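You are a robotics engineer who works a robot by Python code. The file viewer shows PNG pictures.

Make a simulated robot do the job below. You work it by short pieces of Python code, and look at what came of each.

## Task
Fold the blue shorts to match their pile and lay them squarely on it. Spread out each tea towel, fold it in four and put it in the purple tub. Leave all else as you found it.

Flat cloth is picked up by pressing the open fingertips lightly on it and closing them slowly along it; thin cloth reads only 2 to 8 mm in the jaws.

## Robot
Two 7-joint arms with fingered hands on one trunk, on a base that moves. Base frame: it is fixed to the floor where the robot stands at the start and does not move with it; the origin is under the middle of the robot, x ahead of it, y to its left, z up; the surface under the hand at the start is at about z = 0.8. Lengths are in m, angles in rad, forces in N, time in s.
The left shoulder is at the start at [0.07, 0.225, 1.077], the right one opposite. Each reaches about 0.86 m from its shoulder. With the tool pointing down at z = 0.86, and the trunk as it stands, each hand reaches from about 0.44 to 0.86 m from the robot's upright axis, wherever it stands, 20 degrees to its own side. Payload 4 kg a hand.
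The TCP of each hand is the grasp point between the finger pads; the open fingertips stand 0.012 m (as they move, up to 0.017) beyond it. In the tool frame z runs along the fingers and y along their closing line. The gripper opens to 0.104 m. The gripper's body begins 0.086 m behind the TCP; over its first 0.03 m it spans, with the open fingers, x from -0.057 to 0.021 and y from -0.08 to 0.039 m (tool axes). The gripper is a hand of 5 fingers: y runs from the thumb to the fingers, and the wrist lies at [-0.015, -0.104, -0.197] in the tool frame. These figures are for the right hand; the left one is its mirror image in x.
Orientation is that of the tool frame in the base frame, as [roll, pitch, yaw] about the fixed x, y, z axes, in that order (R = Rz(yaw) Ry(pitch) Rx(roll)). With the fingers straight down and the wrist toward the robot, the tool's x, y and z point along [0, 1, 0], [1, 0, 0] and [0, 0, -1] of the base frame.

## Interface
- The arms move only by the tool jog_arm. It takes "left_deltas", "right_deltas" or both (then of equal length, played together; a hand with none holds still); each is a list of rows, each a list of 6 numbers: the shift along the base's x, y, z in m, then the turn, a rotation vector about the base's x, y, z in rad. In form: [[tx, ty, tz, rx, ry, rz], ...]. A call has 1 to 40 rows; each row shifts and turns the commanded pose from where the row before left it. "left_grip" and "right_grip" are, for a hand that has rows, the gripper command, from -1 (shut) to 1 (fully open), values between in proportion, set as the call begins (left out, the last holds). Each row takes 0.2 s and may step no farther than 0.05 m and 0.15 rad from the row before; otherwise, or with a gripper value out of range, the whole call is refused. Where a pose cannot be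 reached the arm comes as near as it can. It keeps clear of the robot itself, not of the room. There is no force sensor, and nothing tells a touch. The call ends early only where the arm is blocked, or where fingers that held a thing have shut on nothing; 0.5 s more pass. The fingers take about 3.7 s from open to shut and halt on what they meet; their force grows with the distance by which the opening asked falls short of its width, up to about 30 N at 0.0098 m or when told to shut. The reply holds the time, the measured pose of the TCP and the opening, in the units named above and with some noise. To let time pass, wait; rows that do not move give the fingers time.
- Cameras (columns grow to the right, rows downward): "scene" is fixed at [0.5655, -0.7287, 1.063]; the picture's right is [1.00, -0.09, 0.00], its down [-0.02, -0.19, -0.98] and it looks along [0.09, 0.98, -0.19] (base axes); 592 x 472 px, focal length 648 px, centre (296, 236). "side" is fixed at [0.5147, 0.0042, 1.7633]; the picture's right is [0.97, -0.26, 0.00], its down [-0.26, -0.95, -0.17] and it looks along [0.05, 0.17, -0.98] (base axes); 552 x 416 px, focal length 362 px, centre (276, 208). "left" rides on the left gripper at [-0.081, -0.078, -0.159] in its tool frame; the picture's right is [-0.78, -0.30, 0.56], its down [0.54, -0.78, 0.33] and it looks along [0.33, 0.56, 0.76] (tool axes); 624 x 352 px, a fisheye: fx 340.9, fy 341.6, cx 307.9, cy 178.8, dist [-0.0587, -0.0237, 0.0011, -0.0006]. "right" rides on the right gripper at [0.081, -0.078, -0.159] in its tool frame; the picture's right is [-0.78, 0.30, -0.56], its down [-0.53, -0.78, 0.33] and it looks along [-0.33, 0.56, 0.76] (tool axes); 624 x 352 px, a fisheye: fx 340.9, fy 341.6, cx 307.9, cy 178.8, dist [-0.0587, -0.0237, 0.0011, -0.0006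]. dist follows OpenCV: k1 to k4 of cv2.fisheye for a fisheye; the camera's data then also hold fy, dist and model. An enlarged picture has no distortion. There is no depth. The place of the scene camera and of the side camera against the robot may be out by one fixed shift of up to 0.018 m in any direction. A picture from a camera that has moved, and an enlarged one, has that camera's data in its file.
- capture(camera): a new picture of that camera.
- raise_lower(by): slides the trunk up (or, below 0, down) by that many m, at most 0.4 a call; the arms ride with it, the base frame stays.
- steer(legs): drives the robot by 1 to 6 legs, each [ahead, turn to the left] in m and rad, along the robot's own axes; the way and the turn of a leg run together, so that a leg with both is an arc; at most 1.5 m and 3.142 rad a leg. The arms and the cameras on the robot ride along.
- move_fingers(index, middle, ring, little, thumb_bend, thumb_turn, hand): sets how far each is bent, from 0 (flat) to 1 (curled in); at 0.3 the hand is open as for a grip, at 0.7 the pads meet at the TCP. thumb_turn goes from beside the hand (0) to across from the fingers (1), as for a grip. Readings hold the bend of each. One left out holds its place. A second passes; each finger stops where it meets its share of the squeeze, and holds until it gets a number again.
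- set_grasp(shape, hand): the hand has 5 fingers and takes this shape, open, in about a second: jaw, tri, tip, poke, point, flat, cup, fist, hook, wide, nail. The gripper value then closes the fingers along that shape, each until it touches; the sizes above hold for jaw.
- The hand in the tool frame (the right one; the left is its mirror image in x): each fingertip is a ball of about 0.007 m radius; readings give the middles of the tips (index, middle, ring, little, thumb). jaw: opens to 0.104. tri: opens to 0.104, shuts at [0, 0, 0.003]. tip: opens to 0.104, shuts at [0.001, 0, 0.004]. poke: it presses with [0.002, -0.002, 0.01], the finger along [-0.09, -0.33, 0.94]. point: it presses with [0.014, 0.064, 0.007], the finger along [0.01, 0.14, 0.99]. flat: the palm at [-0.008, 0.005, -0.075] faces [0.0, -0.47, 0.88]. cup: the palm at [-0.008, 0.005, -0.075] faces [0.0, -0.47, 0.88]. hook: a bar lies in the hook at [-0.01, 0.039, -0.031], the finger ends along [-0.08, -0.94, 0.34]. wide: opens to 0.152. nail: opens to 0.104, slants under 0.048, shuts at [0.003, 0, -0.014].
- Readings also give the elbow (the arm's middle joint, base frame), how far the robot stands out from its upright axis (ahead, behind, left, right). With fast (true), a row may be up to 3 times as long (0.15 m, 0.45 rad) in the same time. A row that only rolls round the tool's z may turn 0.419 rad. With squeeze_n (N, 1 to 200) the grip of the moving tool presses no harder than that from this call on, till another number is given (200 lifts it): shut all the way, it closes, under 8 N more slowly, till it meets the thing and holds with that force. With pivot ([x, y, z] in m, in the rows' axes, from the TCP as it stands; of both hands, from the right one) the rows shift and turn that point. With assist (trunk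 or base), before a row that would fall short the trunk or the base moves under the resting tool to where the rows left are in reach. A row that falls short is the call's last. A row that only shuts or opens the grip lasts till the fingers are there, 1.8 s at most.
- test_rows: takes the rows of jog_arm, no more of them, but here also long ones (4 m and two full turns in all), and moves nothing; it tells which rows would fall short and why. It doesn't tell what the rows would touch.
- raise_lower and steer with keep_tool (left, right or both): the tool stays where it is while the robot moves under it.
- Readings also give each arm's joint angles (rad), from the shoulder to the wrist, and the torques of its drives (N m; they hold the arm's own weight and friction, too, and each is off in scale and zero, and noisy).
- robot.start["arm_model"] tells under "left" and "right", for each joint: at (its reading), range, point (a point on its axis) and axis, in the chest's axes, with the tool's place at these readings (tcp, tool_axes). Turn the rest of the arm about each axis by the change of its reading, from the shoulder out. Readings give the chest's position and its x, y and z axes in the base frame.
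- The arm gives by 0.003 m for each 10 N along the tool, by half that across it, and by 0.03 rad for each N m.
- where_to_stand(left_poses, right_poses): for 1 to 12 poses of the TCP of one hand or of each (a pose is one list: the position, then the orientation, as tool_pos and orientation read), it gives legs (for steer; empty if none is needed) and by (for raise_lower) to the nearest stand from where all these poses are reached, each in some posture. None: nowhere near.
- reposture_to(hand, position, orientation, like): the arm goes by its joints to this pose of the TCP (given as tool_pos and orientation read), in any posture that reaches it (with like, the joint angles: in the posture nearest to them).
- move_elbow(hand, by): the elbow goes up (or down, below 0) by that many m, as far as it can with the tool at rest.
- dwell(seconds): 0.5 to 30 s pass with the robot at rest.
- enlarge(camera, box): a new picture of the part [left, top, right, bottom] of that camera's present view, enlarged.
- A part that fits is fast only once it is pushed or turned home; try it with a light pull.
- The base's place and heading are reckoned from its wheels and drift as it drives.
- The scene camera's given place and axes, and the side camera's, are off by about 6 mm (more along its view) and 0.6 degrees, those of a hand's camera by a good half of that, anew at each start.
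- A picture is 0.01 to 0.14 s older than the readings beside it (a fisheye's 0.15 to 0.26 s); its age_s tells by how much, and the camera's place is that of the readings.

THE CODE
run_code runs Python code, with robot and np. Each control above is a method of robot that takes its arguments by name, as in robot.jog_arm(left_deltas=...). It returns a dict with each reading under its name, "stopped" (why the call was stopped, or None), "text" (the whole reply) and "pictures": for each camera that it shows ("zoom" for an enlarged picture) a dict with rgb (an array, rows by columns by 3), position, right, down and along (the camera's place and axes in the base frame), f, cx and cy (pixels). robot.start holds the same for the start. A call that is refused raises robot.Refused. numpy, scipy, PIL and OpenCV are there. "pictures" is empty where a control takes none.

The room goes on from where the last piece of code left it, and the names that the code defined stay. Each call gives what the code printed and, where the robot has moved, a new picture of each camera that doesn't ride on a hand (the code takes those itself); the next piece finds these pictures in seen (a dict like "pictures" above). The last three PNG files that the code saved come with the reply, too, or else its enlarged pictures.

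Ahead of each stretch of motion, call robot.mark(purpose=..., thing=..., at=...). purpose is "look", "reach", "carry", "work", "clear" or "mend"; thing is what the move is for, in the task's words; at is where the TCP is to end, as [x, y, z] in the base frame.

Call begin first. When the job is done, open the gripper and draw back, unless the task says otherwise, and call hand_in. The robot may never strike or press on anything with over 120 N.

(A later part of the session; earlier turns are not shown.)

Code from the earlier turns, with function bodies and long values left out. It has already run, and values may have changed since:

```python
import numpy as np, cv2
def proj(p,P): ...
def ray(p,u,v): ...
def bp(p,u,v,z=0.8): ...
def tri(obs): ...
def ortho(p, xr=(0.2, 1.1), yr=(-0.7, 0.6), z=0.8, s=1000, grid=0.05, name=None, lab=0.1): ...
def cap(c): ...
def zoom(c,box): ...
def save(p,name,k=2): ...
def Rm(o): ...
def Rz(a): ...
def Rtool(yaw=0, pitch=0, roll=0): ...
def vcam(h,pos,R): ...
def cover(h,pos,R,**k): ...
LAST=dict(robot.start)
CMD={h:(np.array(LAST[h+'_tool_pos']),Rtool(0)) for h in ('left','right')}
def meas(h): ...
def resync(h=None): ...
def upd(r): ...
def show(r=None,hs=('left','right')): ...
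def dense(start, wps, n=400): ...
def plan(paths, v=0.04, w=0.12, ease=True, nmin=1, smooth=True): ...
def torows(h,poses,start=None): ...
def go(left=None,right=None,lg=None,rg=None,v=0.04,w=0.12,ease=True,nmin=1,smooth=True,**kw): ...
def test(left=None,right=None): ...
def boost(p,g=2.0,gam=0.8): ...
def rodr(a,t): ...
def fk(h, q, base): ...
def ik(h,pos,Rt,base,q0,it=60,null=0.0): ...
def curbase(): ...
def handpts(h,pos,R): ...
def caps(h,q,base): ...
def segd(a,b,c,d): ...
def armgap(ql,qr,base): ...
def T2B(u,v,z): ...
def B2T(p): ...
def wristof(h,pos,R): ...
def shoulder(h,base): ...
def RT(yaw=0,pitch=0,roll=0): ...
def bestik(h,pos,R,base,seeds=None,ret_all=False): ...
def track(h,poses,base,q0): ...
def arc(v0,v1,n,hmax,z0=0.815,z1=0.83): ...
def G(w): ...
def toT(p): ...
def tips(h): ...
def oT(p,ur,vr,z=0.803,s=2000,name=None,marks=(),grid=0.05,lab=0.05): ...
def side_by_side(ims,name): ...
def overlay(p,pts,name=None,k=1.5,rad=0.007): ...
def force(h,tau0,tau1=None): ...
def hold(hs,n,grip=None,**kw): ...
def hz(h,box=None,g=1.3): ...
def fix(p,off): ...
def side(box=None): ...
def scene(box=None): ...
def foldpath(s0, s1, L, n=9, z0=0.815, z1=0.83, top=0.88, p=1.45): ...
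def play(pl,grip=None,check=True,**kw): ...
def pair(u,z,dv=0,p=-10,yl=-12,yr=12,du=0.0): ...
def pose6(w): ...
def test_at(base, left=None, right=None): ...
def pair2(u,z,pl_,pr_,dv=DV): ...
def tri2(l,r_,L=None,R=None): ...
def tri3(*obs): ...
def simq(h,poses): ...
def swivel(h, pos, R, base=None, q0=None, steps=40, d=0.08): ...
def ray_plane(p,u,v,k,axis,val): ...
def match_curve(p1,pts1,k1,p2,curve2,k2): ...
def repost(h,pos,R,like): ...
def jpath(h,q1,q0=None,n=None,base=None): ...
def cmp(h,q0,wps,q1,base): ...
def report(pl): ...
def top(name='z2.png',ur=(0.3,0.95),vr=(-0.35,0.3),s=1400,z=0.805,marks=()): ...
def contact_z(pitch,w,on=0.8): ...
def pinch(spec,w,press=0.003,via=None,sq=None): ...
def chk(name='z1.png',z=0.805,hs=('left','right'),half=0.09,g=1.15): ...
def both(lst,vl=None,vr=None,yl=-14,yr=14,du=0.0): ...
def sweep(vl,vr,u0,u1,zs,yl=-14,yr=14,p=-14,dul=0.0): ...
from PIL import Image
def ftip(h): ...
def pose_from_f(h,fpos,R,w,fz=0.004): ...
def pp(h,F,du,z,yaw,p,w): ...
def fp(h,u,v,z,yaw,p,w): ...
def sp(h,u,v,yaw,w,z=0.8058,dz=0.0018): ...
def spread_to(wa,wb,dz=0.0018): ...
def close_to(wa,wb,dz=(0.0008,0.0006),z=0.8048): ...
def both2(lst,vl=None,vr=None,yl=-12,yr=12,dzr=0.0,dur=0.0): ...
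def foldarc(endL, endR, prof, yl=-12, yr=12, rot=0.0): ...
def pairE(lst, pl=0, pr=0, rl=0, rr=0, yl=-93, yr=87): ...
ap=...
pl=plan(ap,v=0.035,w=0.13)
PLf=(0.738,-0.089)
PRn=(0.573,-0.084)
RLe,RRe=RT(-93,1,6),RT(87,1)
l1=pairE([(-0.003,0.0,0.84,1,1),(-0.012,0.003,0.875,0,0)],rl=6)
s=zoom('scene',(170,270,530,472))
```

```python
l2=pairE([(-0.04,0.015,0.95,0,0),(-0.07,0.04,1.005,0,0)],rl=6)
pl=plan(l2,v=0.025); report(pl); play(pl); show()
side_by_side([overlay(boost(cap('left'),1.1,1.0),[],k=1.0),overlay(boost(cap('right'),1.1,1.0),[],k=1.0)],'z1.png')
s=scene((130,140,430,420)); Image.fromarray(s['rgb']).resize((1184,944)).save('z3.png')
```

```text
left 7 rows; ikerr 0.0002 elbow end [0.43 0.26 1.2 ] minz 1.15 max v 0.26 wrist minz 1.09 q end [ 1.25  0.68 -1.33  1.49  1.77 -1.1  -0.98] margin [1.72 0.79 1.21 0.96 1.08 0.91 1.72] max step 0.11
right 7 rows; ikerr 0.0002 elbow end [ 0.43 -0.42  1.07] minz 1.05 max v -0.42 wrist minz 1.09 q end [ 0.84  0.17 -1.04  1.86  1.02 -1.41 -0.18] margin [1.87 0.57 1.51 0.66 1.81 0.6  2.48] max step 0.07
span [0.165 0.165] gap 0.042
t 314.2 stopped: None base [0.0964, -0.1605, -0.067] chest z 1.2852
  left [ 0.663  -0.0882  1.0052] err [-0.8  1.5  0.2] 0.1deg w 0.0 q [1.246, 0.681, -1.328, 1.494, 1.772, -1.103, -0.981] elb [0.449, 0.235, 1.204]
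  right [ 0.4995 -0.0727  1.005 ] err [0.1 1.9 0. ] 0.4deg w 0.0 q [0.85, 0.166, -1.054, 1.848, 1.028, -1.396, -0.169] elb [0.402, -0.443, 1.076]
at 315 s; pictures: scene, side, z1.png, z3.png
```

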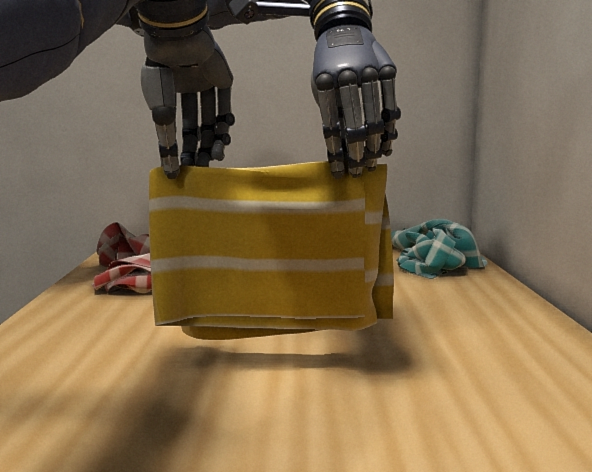

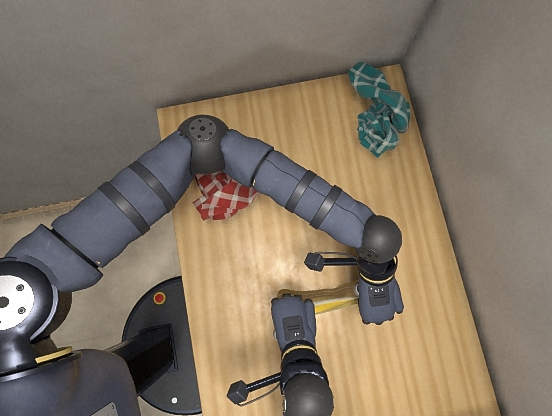

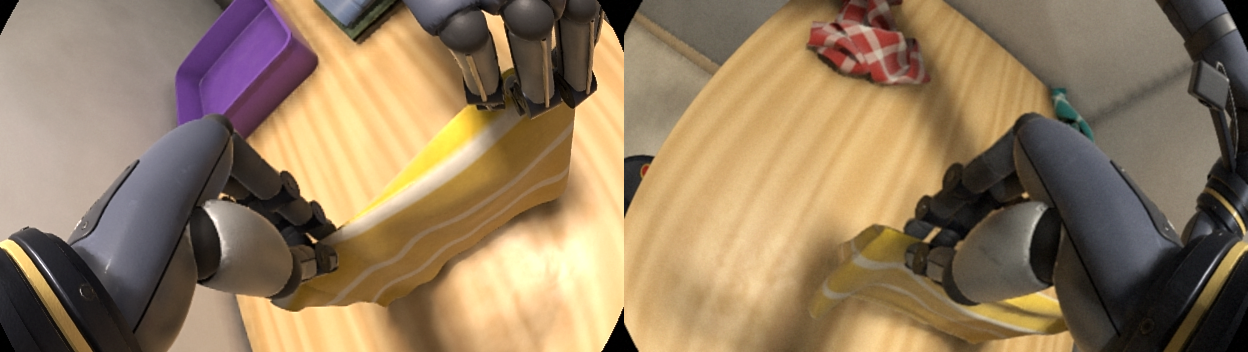

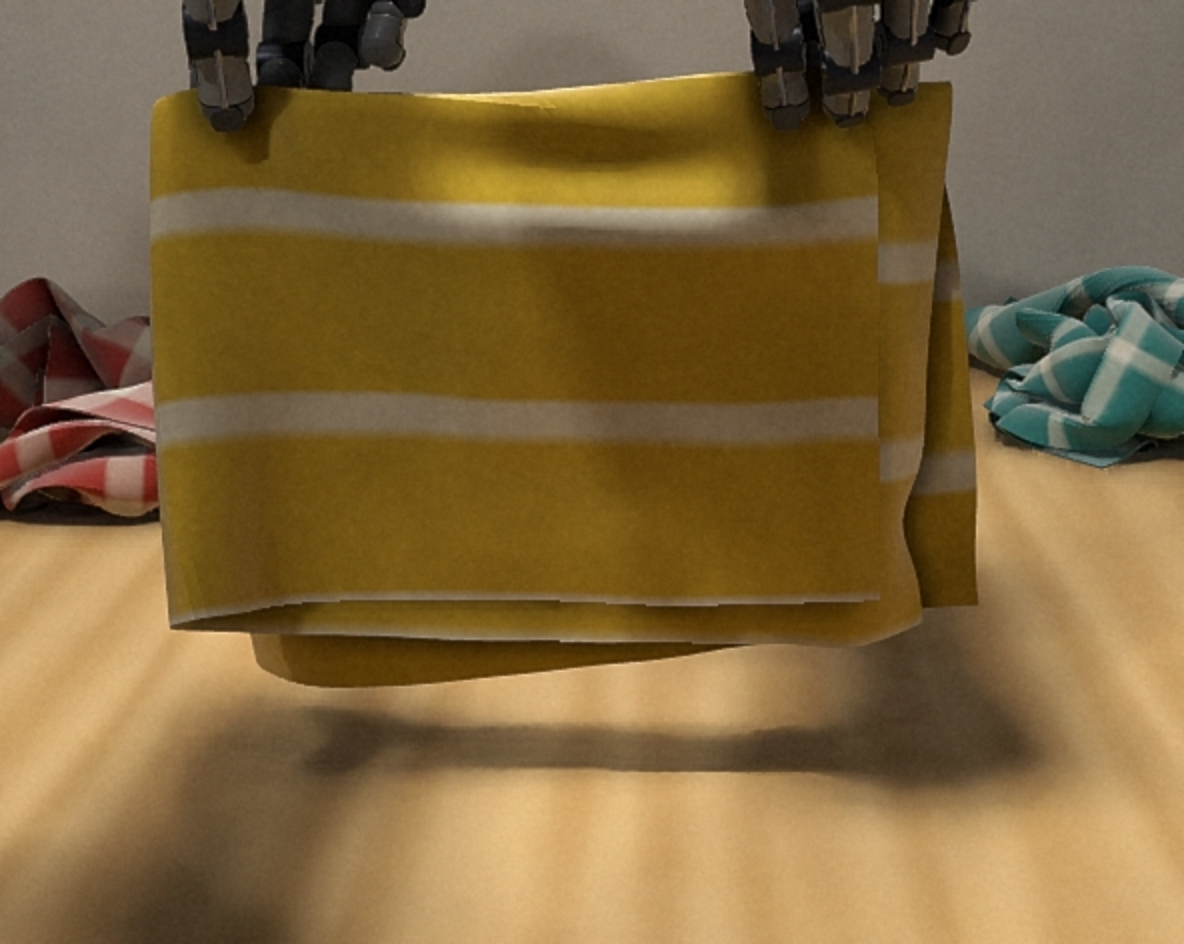

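```python
l3=pairE([(-0.09,-0.04,1.008,0,0),(-0.10,-0.105,0.995,2,-2)],rl=5)
l4=pairE([(-0.10,-0.07,0.976,4,-4),(-0.10,-0.03,0.955,7,-7),(-0.10,0.02,0.905,13,-13),(-0.10,0.068,0.852,20,-20),(-0.10,0.092,0.828,24,-24)],rl=4)
p3=plan(l3,v=0.025); report(p3)
report(plan({h:l3[h]+l4[h] for h in l3},v=0.02))
play(p3); p4=plan(l4,v=0.02); play(p4); show()
top('z1.png',ur=(0.35,0.8),vr=(-0.3,0.15),s=2000)
s=scene((90,230,430,472)); Image.fromarray(s['rgb']).resize((1184,944)).save('z3.png')
side_by_side([overlay(boost(cap('left'),1.1,1.0),[],k=1.0),overlay(boost(cap('right'),1.1,1.0),[],k=1.0)],'z2.png')
```

```text
left 7 rows; ikerr 0.0002 elbow end [0.47 0.18 1.19] minz 1.19 max v 0.26 wrist minz 1.19 q end [ 1.25  0.4  -1.41  1.49  1.62 -0.97 -0.69] margin [1.69 0.8  1.16 0.98 1.11 0.92 2.06] max step 0.06
right 7 rows; ikerr 0.0002 elbow end [ 0.37 -0.55  1.08] minz 1.07 max v -0.43 wrist minz 1.2 q end [ 0.71  0.59 -0.92  2.18  1.19 -1.4  -0.27] margin [1.86 0.61 1.52 0.34 1.68 0.59 2.73] max step 0.07
span [0.165 0.165] gap 0.042
left 22 rows; ikerr 0.0002 elbow end [0.37 0.25 1.09] minz 1.09 max v 0.26 wrist minz 0.97 q end [ 0.74  0.63 -1.07  1.01  2.21 -1.12 -1.84] margin [1.69 0.8  1.16 0.98 0.65 0.89 1.16] max step 0.1
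right 22 rows; ikerr 0.0003 elbow end [ 0.4  -0.31  1.05] minz 1.05 max v -0.31 wrist minz 1.05 q end [ 0.76 -0.17 -1.36  1.27  0.75 -1.39 -0.19] margin [1.87 0.23 1.2  0.34 1.67 0.56 2.73] max step 0.11
span [0.165 0.165] gap 0.042
t 322.2 stopped: None base [0.0964, -0.1605, -0.067] chest z 1.285
  left [ 0.6368 -0.0337  0.8281] err [-0.2  2.3  0.1] 0.2deg w 0.0 q [0.744, 0.635, -1.07, 1.011, 2.217, -1.124, -1.845] elb [0.386, 0.228, 1.088]
  right [ 0.4729 -0.0193  0.8277] err [ 0.3  1.6 -0.3] 0.2deg w 0.0 q [0.866, -0.155, -1.499, 1.269, 0.874, -1.3, -0.112] elb [0.403, -0.335, 1.077]
at 322 s; pictures: scene, side, z1.png, z3.png, z2.png
```

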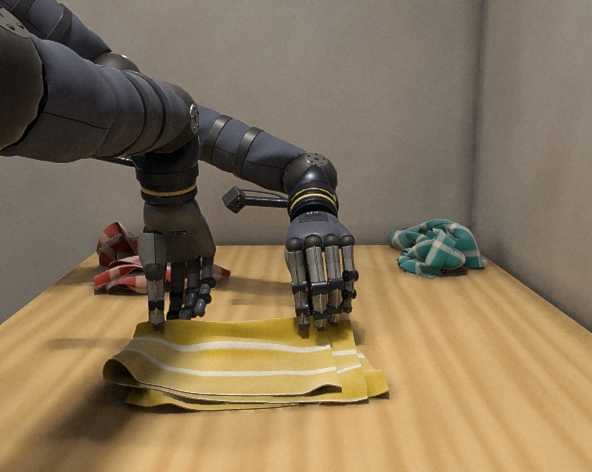

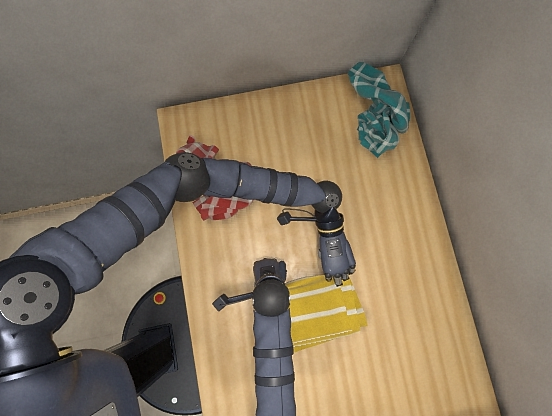

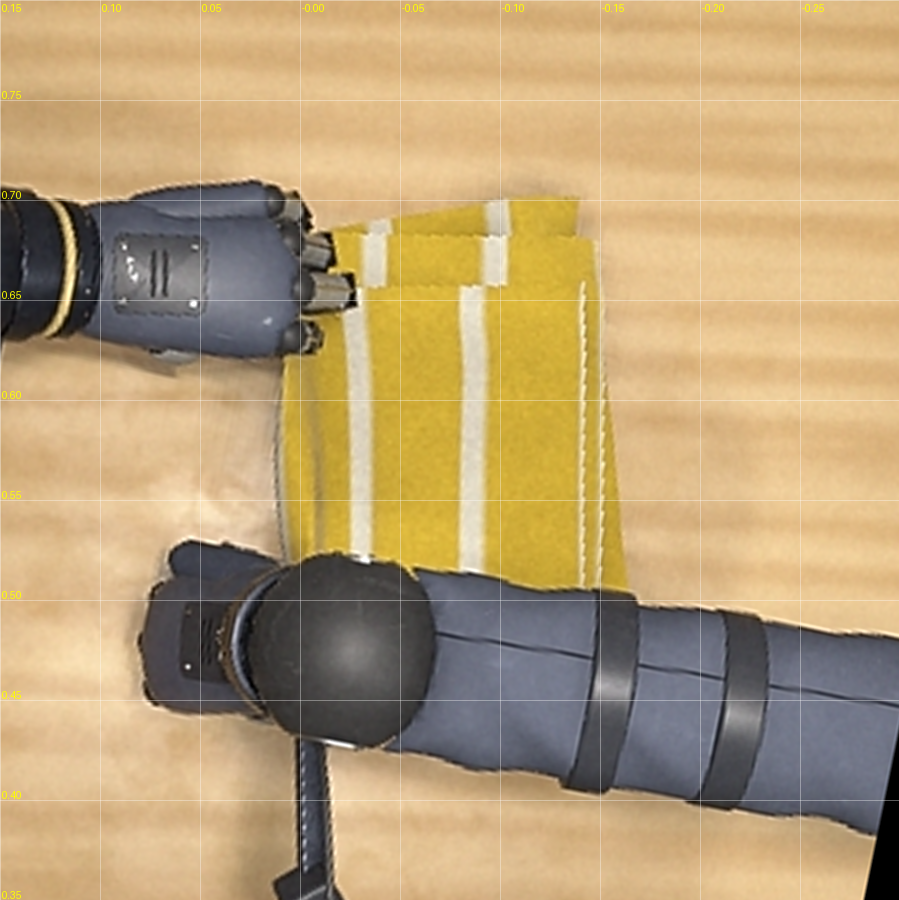

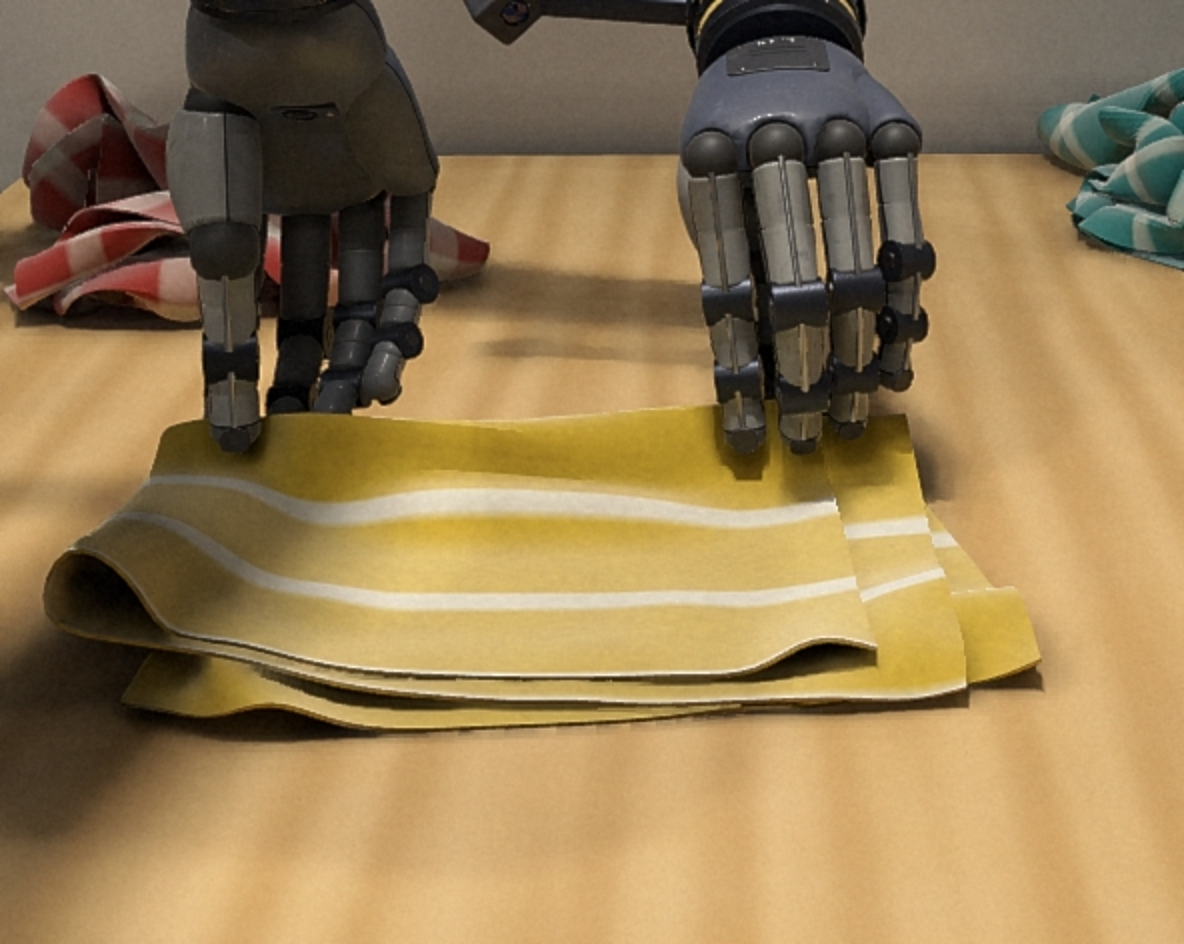

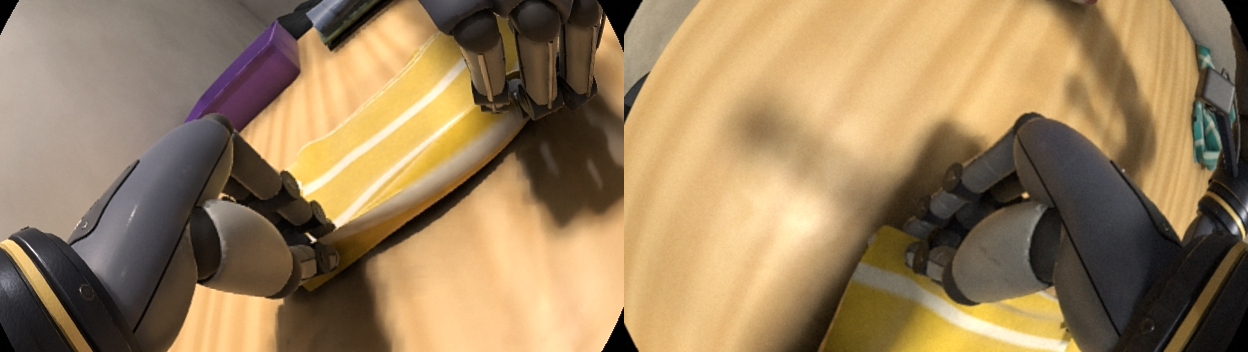

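```python
robot.mark(purpose='clear',thing='yellow tea towel',at=[float(x) for x in T2B(0.64,0.01,0.88)])
r1=pairE([(-0.10,0.096,0.832,22,-22)],rl=4)
play(plan(r1,nmin=8,ease=False),{'left':G(0.05),'right':G(0.05)})
side_by_side([hz('left',(200,130,420,350),1.1),hz('right',(204,130,424,350),1.1)],'z2.png')
r2={'left':[(T2B(0.638,0.012,0.875),RT(-93,17,4)),(T2B(0.66,0.07,0.96),RT(-85,12,2)),(T2B(0.68,0.11,1.02),RT(-80,12,0))],
    'right':[(T2B(0.473,0.014,0.875),RT(87,-17)),(T2B(0.465,-0.035,0.905),RT(50,-8)),(T2B(0.46,-0.075,0.885),RT(12,0))]}
pl=plan(r2,v=0.03,w=0.13); report(pl)
robot.mark(purpose='reach',thing='yellow tea towel',at=[float(x) for x in T2B(0.47,-0.075,0.815)])
play(pl,{'right':G(0.075)}); show()
top('z1.png',ur=(0.35,0.8),vr=(-0.3,0.15),s=2000,marks=[B2T(t) for t in tips('right')])
s=scene((90,230,430,472)); Image.fromarray(s['rgb']).resize((1184,944)).save('z3.png')
chk('z2.png',hs=('right',),half=0.11,z=0.81)
```

```text
left 13 rows; ikerr 0.0003 elbow end [0.37 0.33 1.2 ] minz 1.1 max v 0.33 wrist minz 1.0 q end [ 1.1   0.94 -1.11  1.3   2.09 -1.22 -1.25] margin [1.87 1.09 1.42 1.09 0.71 0.79 1.27] max step 0.13
right 13 rows; ikerr 0.0003 elbow end [ 0.35 -0.41  1.  ] minz 1.0 max v -0.32 wrist minz 1.07 q end [ 0.54  0.16 -1.4   1.99 -0.04 -1.69  1.22] margin [1.69 0.28 1.1  0.52 1.96 0.32 1.79] max step 0.15
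span [0.165 0.318] gap 0.046
t 327.9 stopped: None base [0.0964, -0.1605, -0.067] chest z 1.2846
  left [0.6844 0.0699 1.0203] err [-1.   1.6  0.3] 0.2deg w 0.05 q [1.101, 0.948, -1.11, 1.306, 2.091, -1.216, -1.253] elb [0.386, 0.304, 1.199]
  right [ 0.4541 -0.101   0.8853] err [-0.5  1.9  0.3] 0.1deg w 0.076 q [0.663, 0.164, -1.504, 1.983, 0.049, -1.691, 1.346] elb [0.353, -0.437, 1.026]
at 328 s; pictures: scene, side, z1.png, z3.png, z2.png
```

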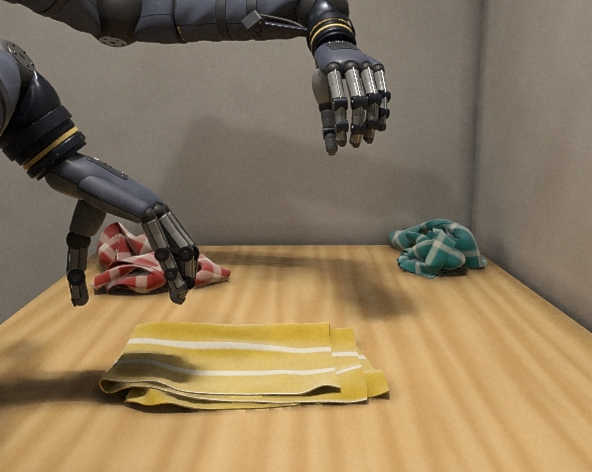

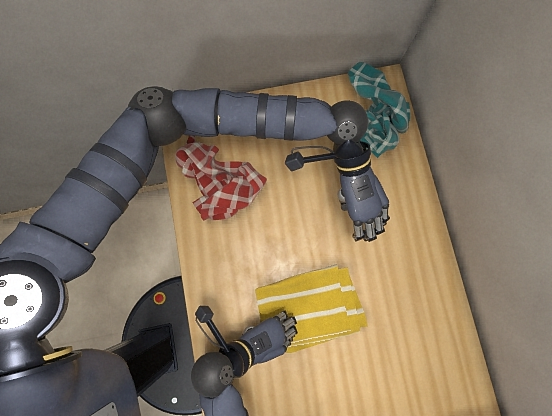

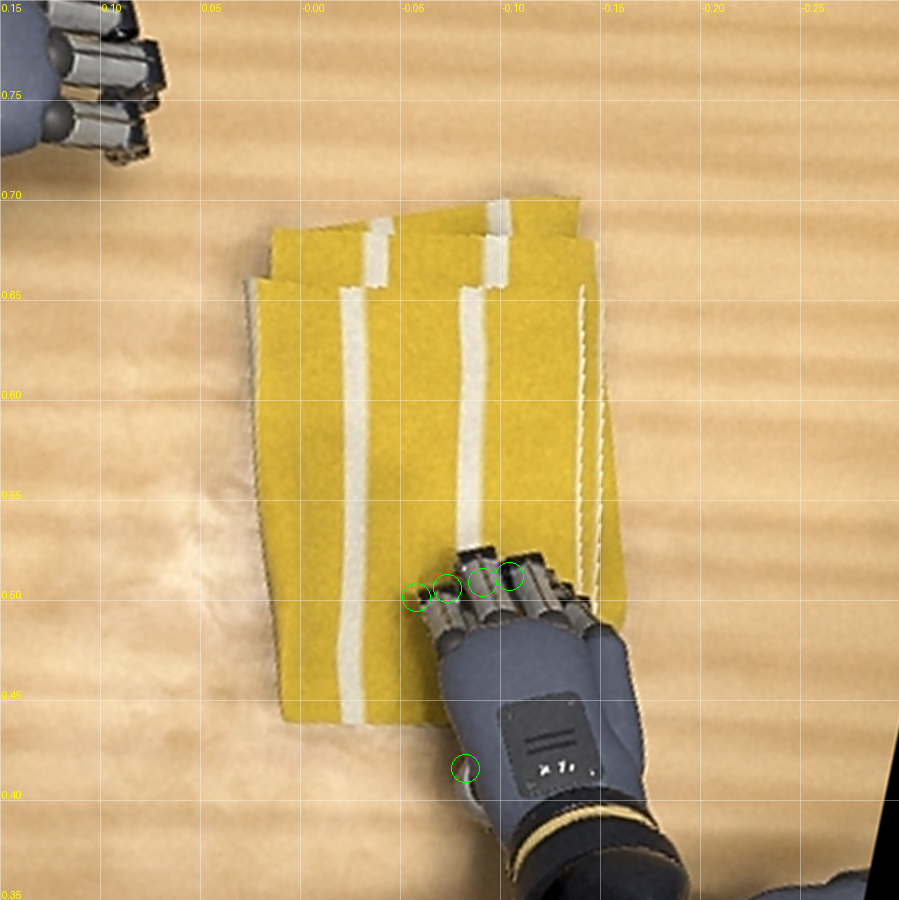

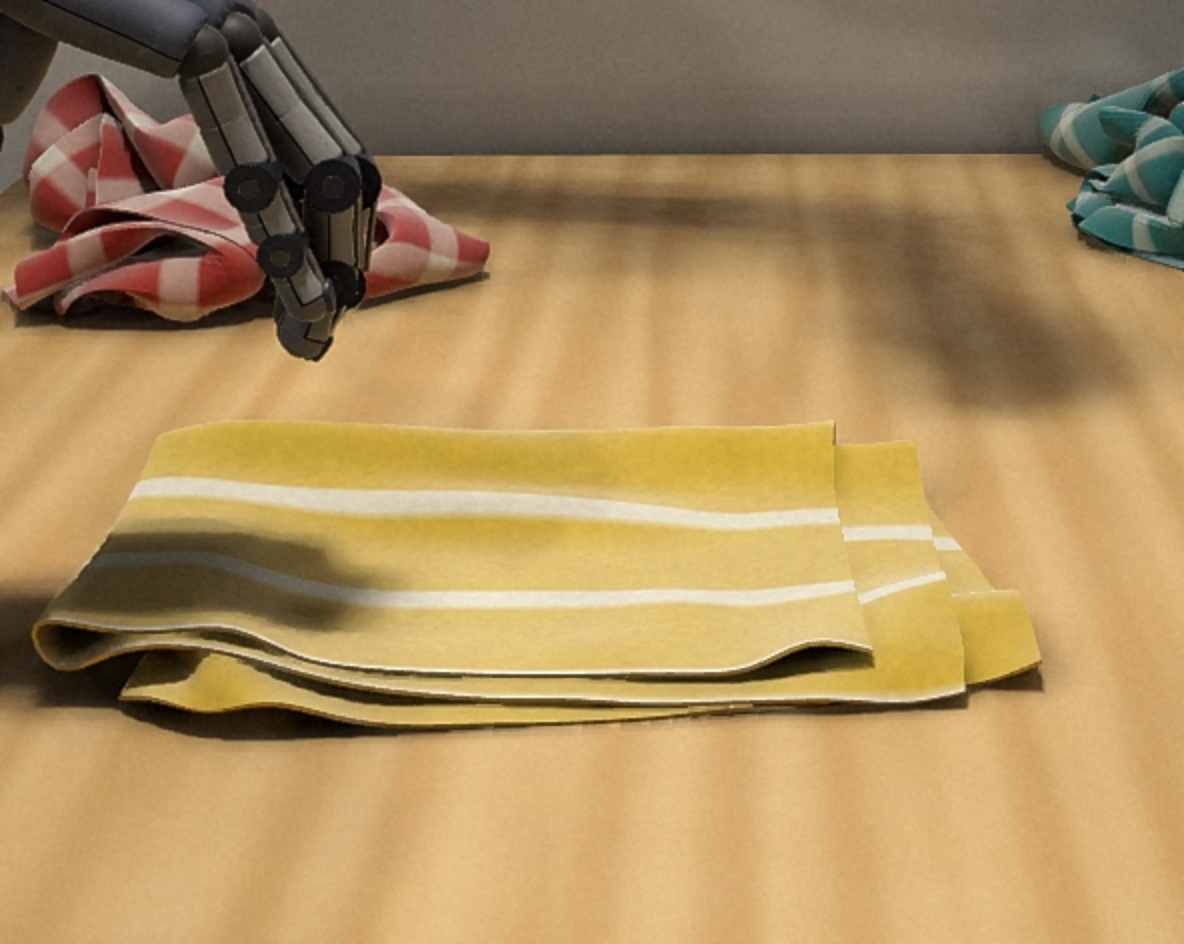

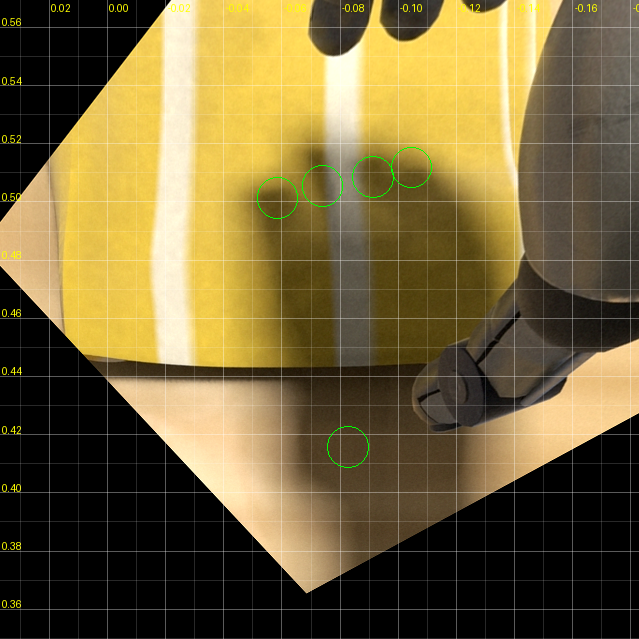

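```python
uP,vP,yP=0.466,-0.068,5
def rp(lst,v=None,y=None): return [(T2B(u,v if v is not None else vP,z),RT(yP if y is None else y,p)) for u,z,p in lst]
TV_=-0.575
carry=[(T2B(0.50,vP-0.005,0.90),RT(4,10)),(T2B(0.60,-0.12,1.06),RT(2,15)),(T2B(0.70,-0.30,1.135),RT(0,20)),(T2B(0.84,-0.52,1.135),RT(0,27)),(T2B(0.895,TV_,1.07),RT(0,30))]
layin=rp([(0.905,1.03,30),(0.875,1.005,28),(0.83,0.965,24),(0.77,0.895,15),(0.725,0.84,8)],v=TV_,y=0)
report(plan({'right':rp([(uP,0.84,4),(uP,0.815,12)])+carry+layin}))
w0=0.068
def th_pose(w,zt=0.8055,dz=0.0058):
    # thumb tip pressed on the table, fingers dz higher
    p=min(13,np.degrees(np.arcsin((dz+0.001)/(w+0.014)))); R=RT(yP,p)
    off=R@np.array([0,-(w/2+0.007),0.003]); return (T2B(uP,vP,zt-off[2]),R)
p0=th_pose(w0); print(B2T(p0[0]),[B2T(th_pose(w)[0])[2].round(4) for w in (0.05,0.03,0.015,0.005)])
go(right=[(p0[0]+[0,0,0.035],p0[1]),p0],rg=G(w0),v=0.02)
print(round(float(meas('right')[0][2]-CMD['right'][0][2])*1000,1), np.round([B2T(t) for t in tips('right')],4).tolist())
i0=hz('right',(174,100,426,352),1.1)
s=scene((60,290,260,450)); side_by_side([i0,overlay(s,[],k=1.3)],'z2.png')
```

```text
right 33 rows; ikerr 0.0002 elbow end [ 0.3  -0.63  1.11] minz 1.0 max v -0.4 wrist minz 0.99 q end [ 0.57  0.92 -0.82  1.28  0.8  -0.54  0.39] margin [1.71 0.53 0.91 0.42 1.9  0.15 1.43] max step 0.16
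[ 0.466      -0.068       0.81188967] [np.float64(0.8119), np.float64(0.8119), np.float64(0.8117), np.float64(0.8106)]
3.3 [[0.5066, -0.0554, 0.8145], [0.5077, -0.0724, 0.8147], [0.51, -0.0896, 0.8194], [0.5107, -0.1039, 0.8316], [0.4245, -0.0699, 0.8088]]
at 329 s; pictures: scene, side, z2.png
```

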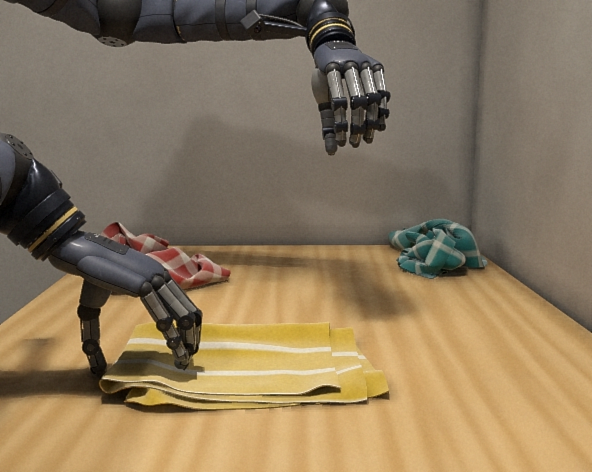

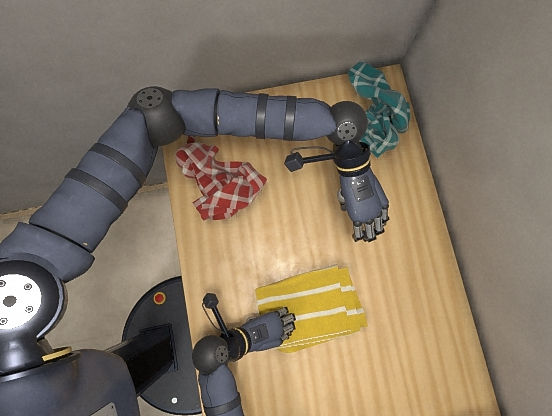

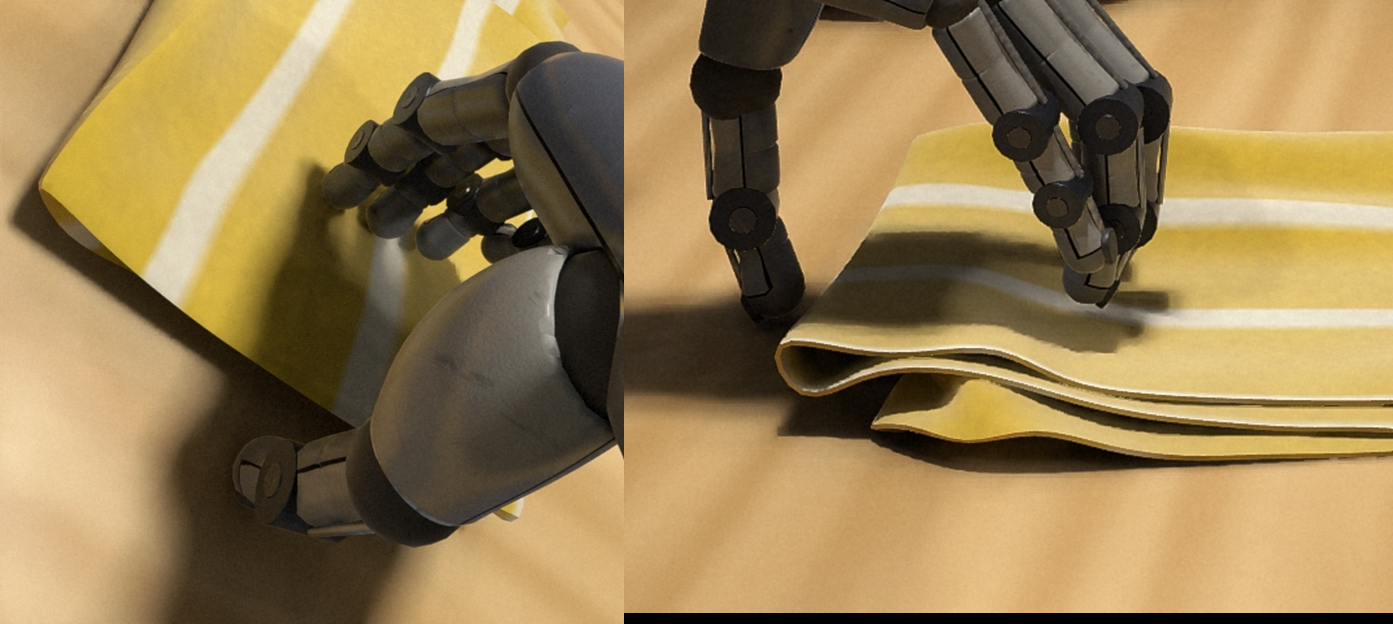

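```python
ws=np.linspace(w0,0.008,11)[1:]
play({'right':[th_pose(w,zt=0.806) for w in ws]},{'right':-1},check=False,squeeze_n=14)
print(np.round(LAST['right_fingertips'],4).tolist()); show(hs=('right',))
i0=hz('right',(174,100,426,352),1.1)
s=scene((60,290,260,450)); side_by_side([i0,overlay(s,[],k=1.3)],'z2.png')
```

```text
[[0.0055, 0.0054, 0.0049], [-0.0113, 0.0072, 0.0049], [-0.0285, 0.004, 0.0008], [-0.0429, 0.0131, -0.012], [-0.0019, -0.0396, 0.0023]]
t 331.7 stopped: None base [0.0964, -0.1605, -0.067] chest z 1.2849
  right [ 0.458  -0.092   0.8196] err [-3.   4.3  8.2] 1.4deg w 0.022 q [0.548, 0.129, -1.655, 1.77, -0.316, -1.587, 1.576] elb [0.32, -0.423, 1.002]
at 332 s; pictures: scene, side, z2.png
```

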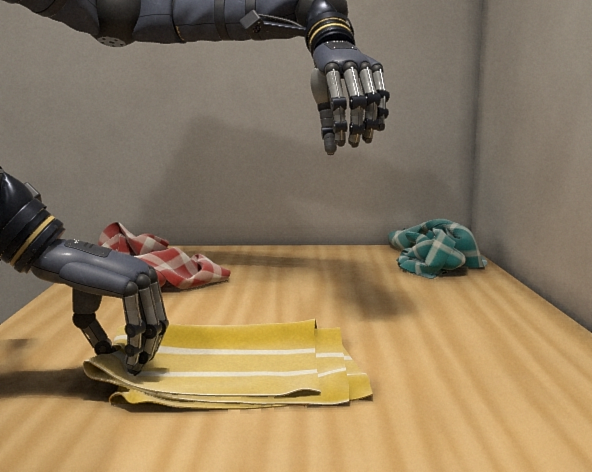

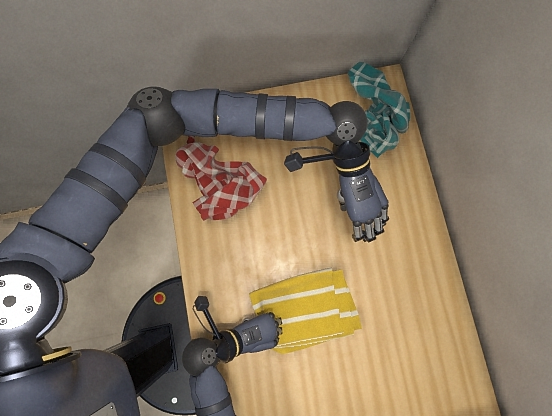

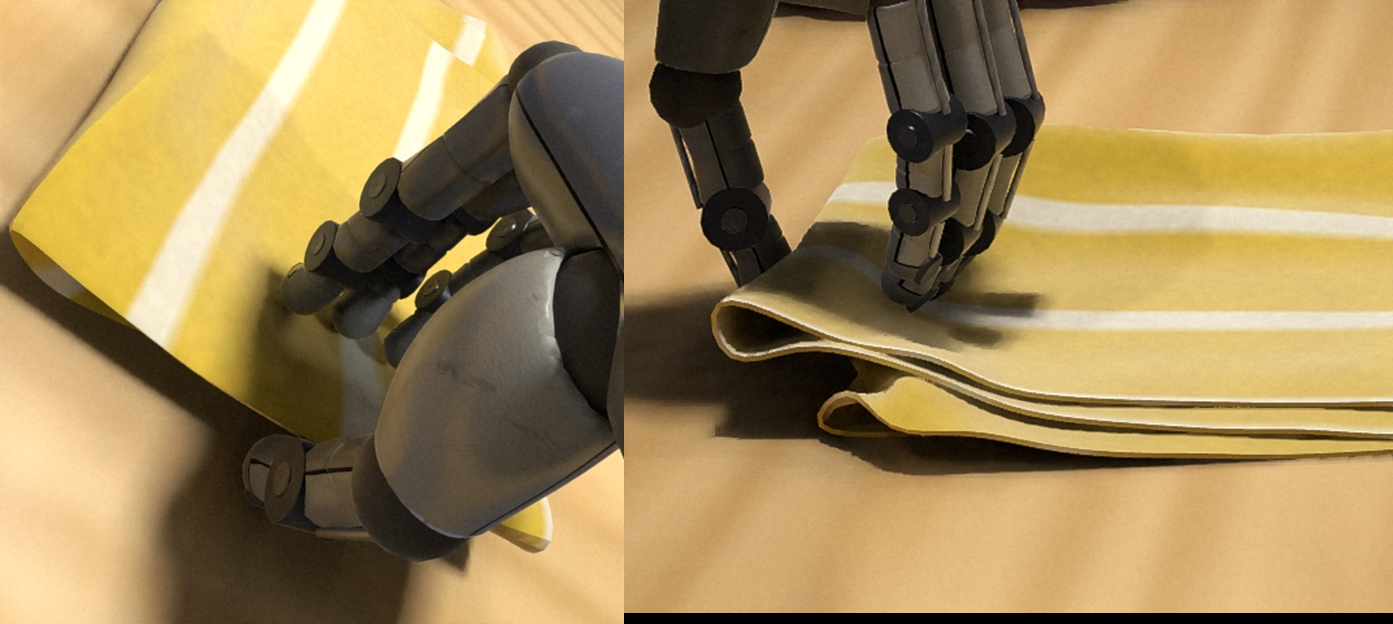

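```python
R=RT(yP,13)
play({'right':[(T2B(uP-0.001,vP,0.8165),R),(T2B(uP-0.001,vP,0.8175),R),(T2B(uP-0.001,vP,0.8175),R)]},{'right':-1},check=False,squeeze_n=18)
print(np.round(LAST['right_fingertips'],4).tolist()); show(hs=('right',))
i0=hz('right',(174,100,426,352),1.1)
s=scene((60,290,260,450)); side_by_side([i0,overlay(s,[],k=1.3)],'z2.png')
```

```text
[[0.0036, -0.0023, 0.0029], [-0.0101, -0.003, 0.0029], [-0.0278, -0.0007, 0.0004], [-0.0432, 0.0024, -0.0123], [-0.0003, -0.0153, 0.0027]]
t 333.8 stopped: None base [0.0964, -0.1605, -0.067] chest z 1.285
  right [ 0.4591 -0.094   0.8174] err [-0.9  2.3 -0.1] 0.4deg w 0.0004 q [0.555, 0.127, -1.679, 1.765, -0.333, -1.599, 1.597] elb [0.322, -0.423, 1.004]
at 334 s; pictures: scene, side, z2.png
```

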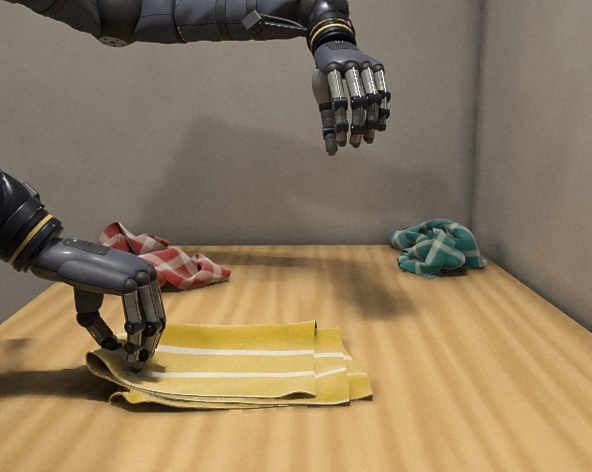

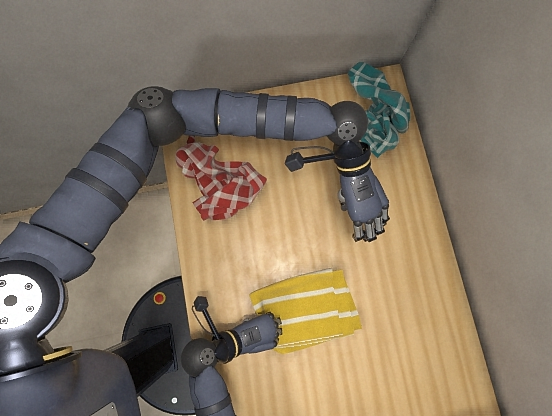

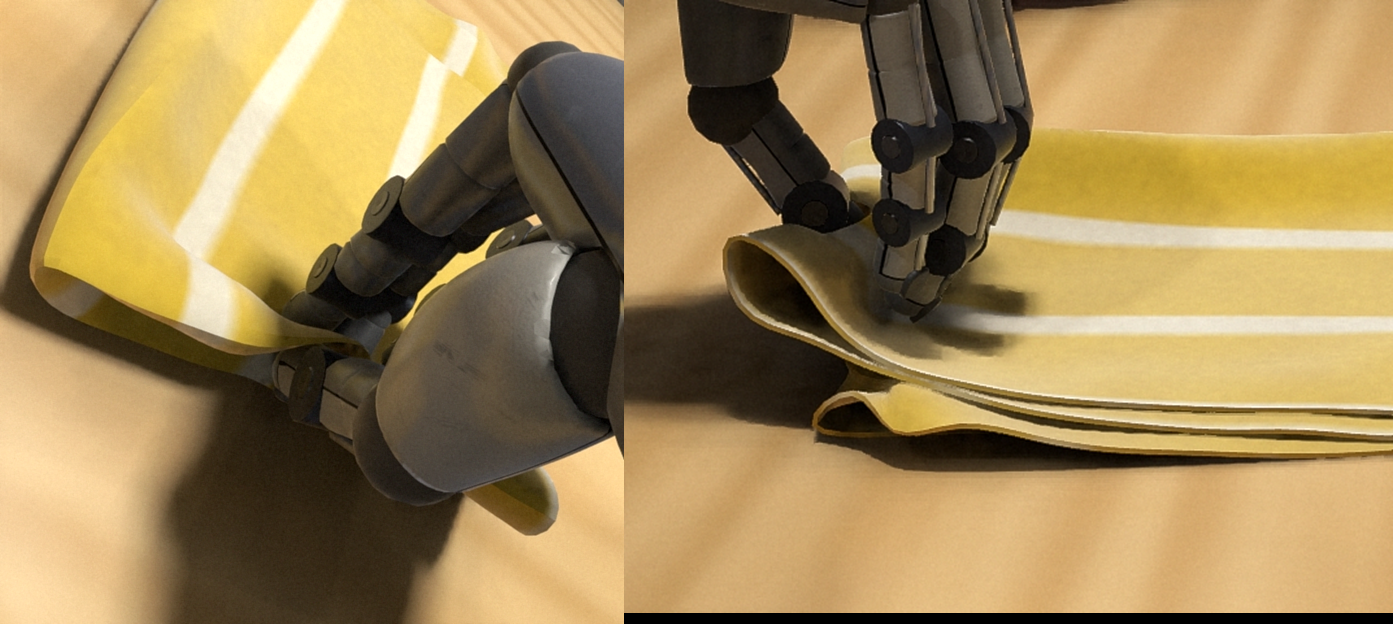

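```python
robot.mark(purpose='carry',thing='yellow tea towel',at=[float(x) for x in T2B(0.725,TV_,0.84)])
go(right=[(T2B(0.468,vP,0.85),RT(yP,13))],v=0.012)
print(np.round(LAST['right_fingertips'],4).tolist()); show(hs=('right',))
i0=hz('right',(174,100,426,352),1.1)
s=scene((60,280,260,440)); side_by_side([i0,overlay(s,[],k=1.3)],'z2.png')
```

```text
[[0.0065, -0.0023, 0.003], [-0.0098, -0.0023, 0.0018], [-0.0278, -0.0007, 0.0004], [-0.0432, 0.0024, -0.0123], [0.0007, -0.016, 0.0021]]
t 335.3 stopped: None base [0.0964, -0.1605, -0.067] chest z 1.285
  right [ 0.4622 -0.095   0.8497] err [-0.8  1.4 -0.3] 0.4deg w 0.0 q [0.576, 0.131, -1.639, 1.85, -0.307, -1.665, 1.538] elb [0.329, -0.424, 1.008]
at 335 s; pictures: scene, side, z2.png
```

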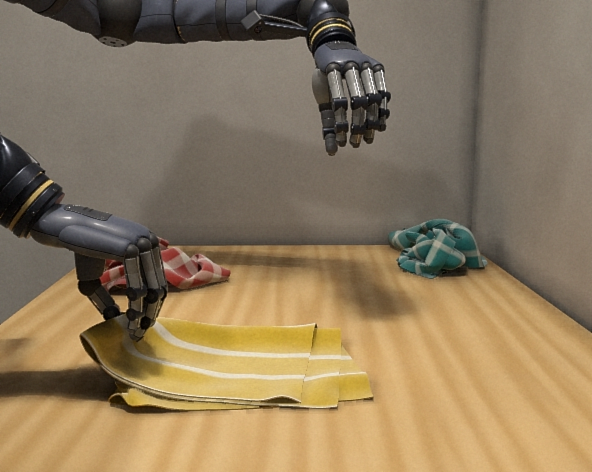

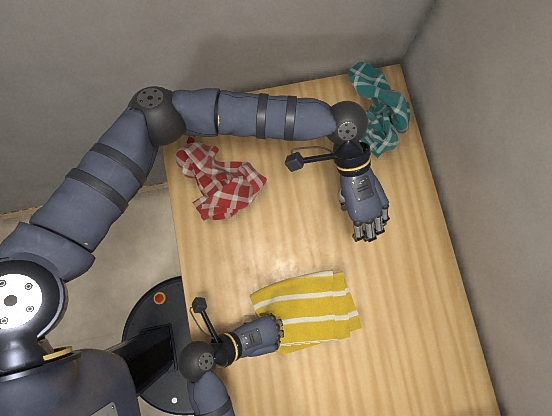

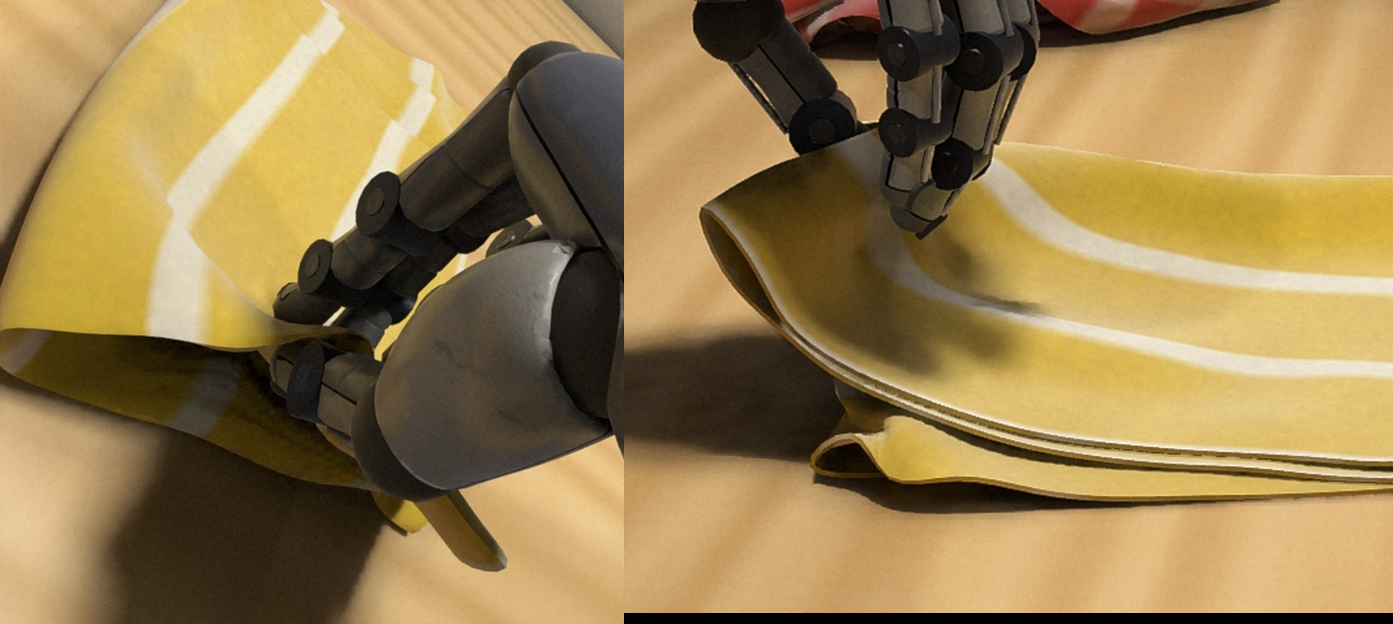

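```python
top('z1.png',ur=(0.35,0.75),vr=(-0.22,0.08),s=2400,marks=[B2T(t) for t in tips('right')])
p=cap('left'); print(proj(p,T2B(0.55,-0.07,0.81)))
z=zoom('left',(330,20,600,290)); side_by_side([overlay(boost(z,1.0,1.0),[],k=1.0),oT(z,(0.38,0.74),(-0.22,0.08),s=1700,z=0.808)],'z2.png')
```

```text
[485.22017002 135.52440469]
at 335 s; pictures: z1.png, z2.png
```

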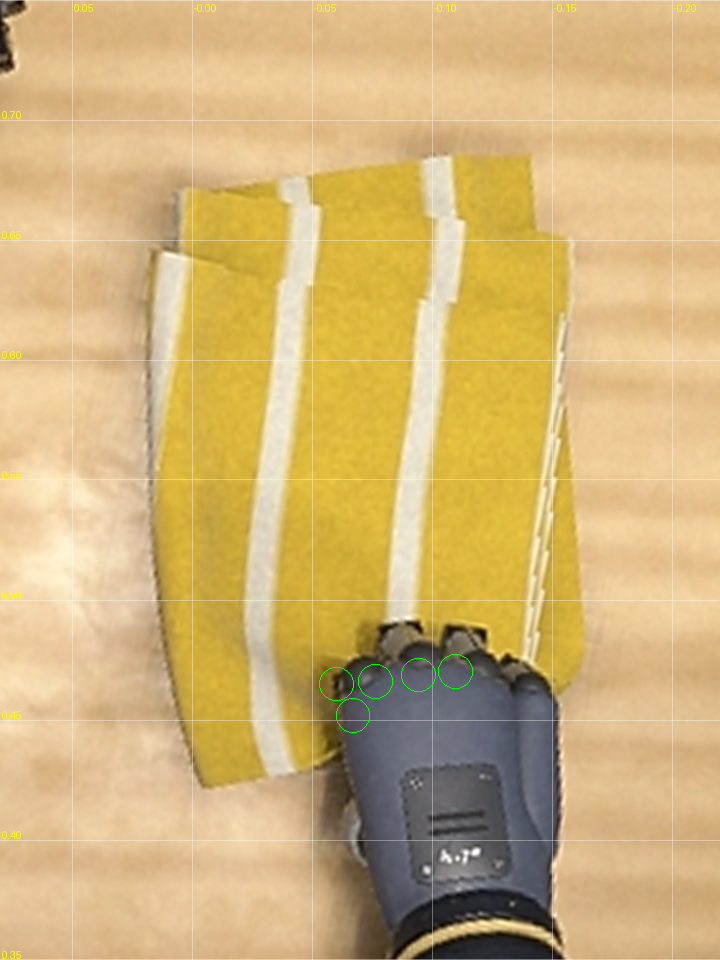

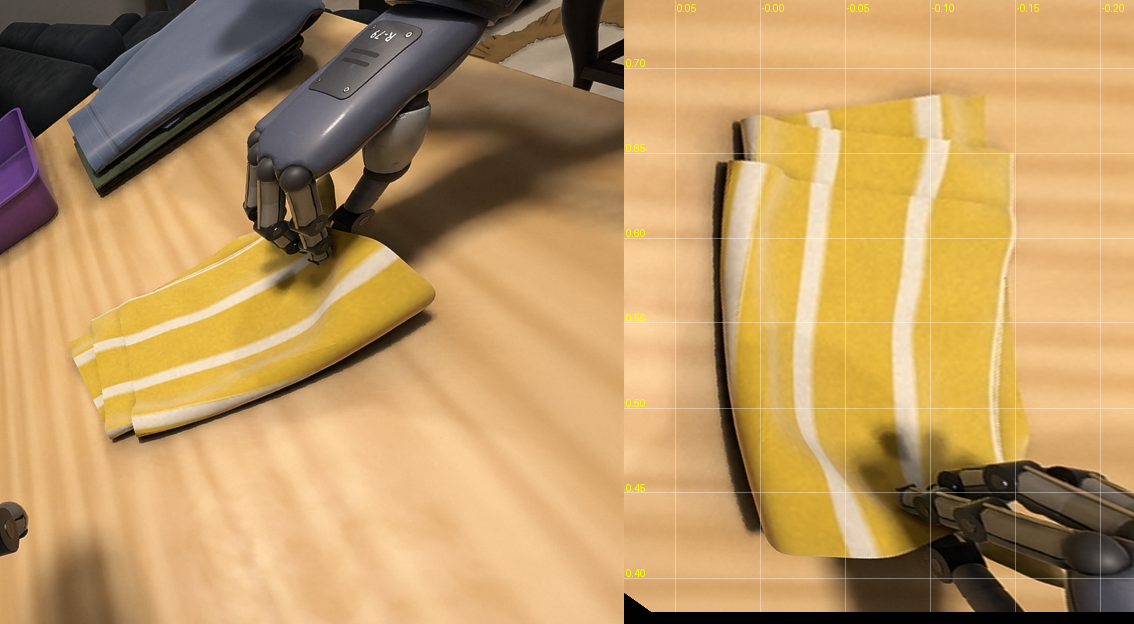

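```python
robot.mark(purpose='mend',thing='yellow tea towel',at=[float(x) for x in T2B(0.48,-0.095,0.825)])
go(right=[(T2B(0.470,-0.088,0.842),RT(13,18)),(T2B(0.478,-0.098,0.826),RT(19,24))],v=0.008,w=0.06)
show(hs=('right',))
top('z1.png',ur=(0.35,0.75),vr=(-0.22,0.08),s=2400,marks=[B2T(t) for t in tips('right')])
z=zoom('left',(330,20,600,290)); side_by_side([overlay(boost(z,1.0,1.0),[],k=1.0),oT(z,(0.38,0.74),(-0.22,0.08),s=1700,z=0.808)],'z2.png')
s=scene((60,250,400,460)); Image.fromarray(s['rgb']).resize((1184,944)).save('z3.png')
```

```text
t 337.2 stopped: None base [0.0964, -0.1605, -0.067] chest z 1.2846
  right [ 0.4703 -0.1253  0.826 ] err [-0.8  1.7  0. ] 0.1deg w 0.0 q [0.628, 0.333, -1.81, 1.883, -0.543, -1.365, 1.621] elb [0.329, -0.491, 1.024]
at 337 s; pictures: scene, side, z1.png, z2.png, z3.png
```

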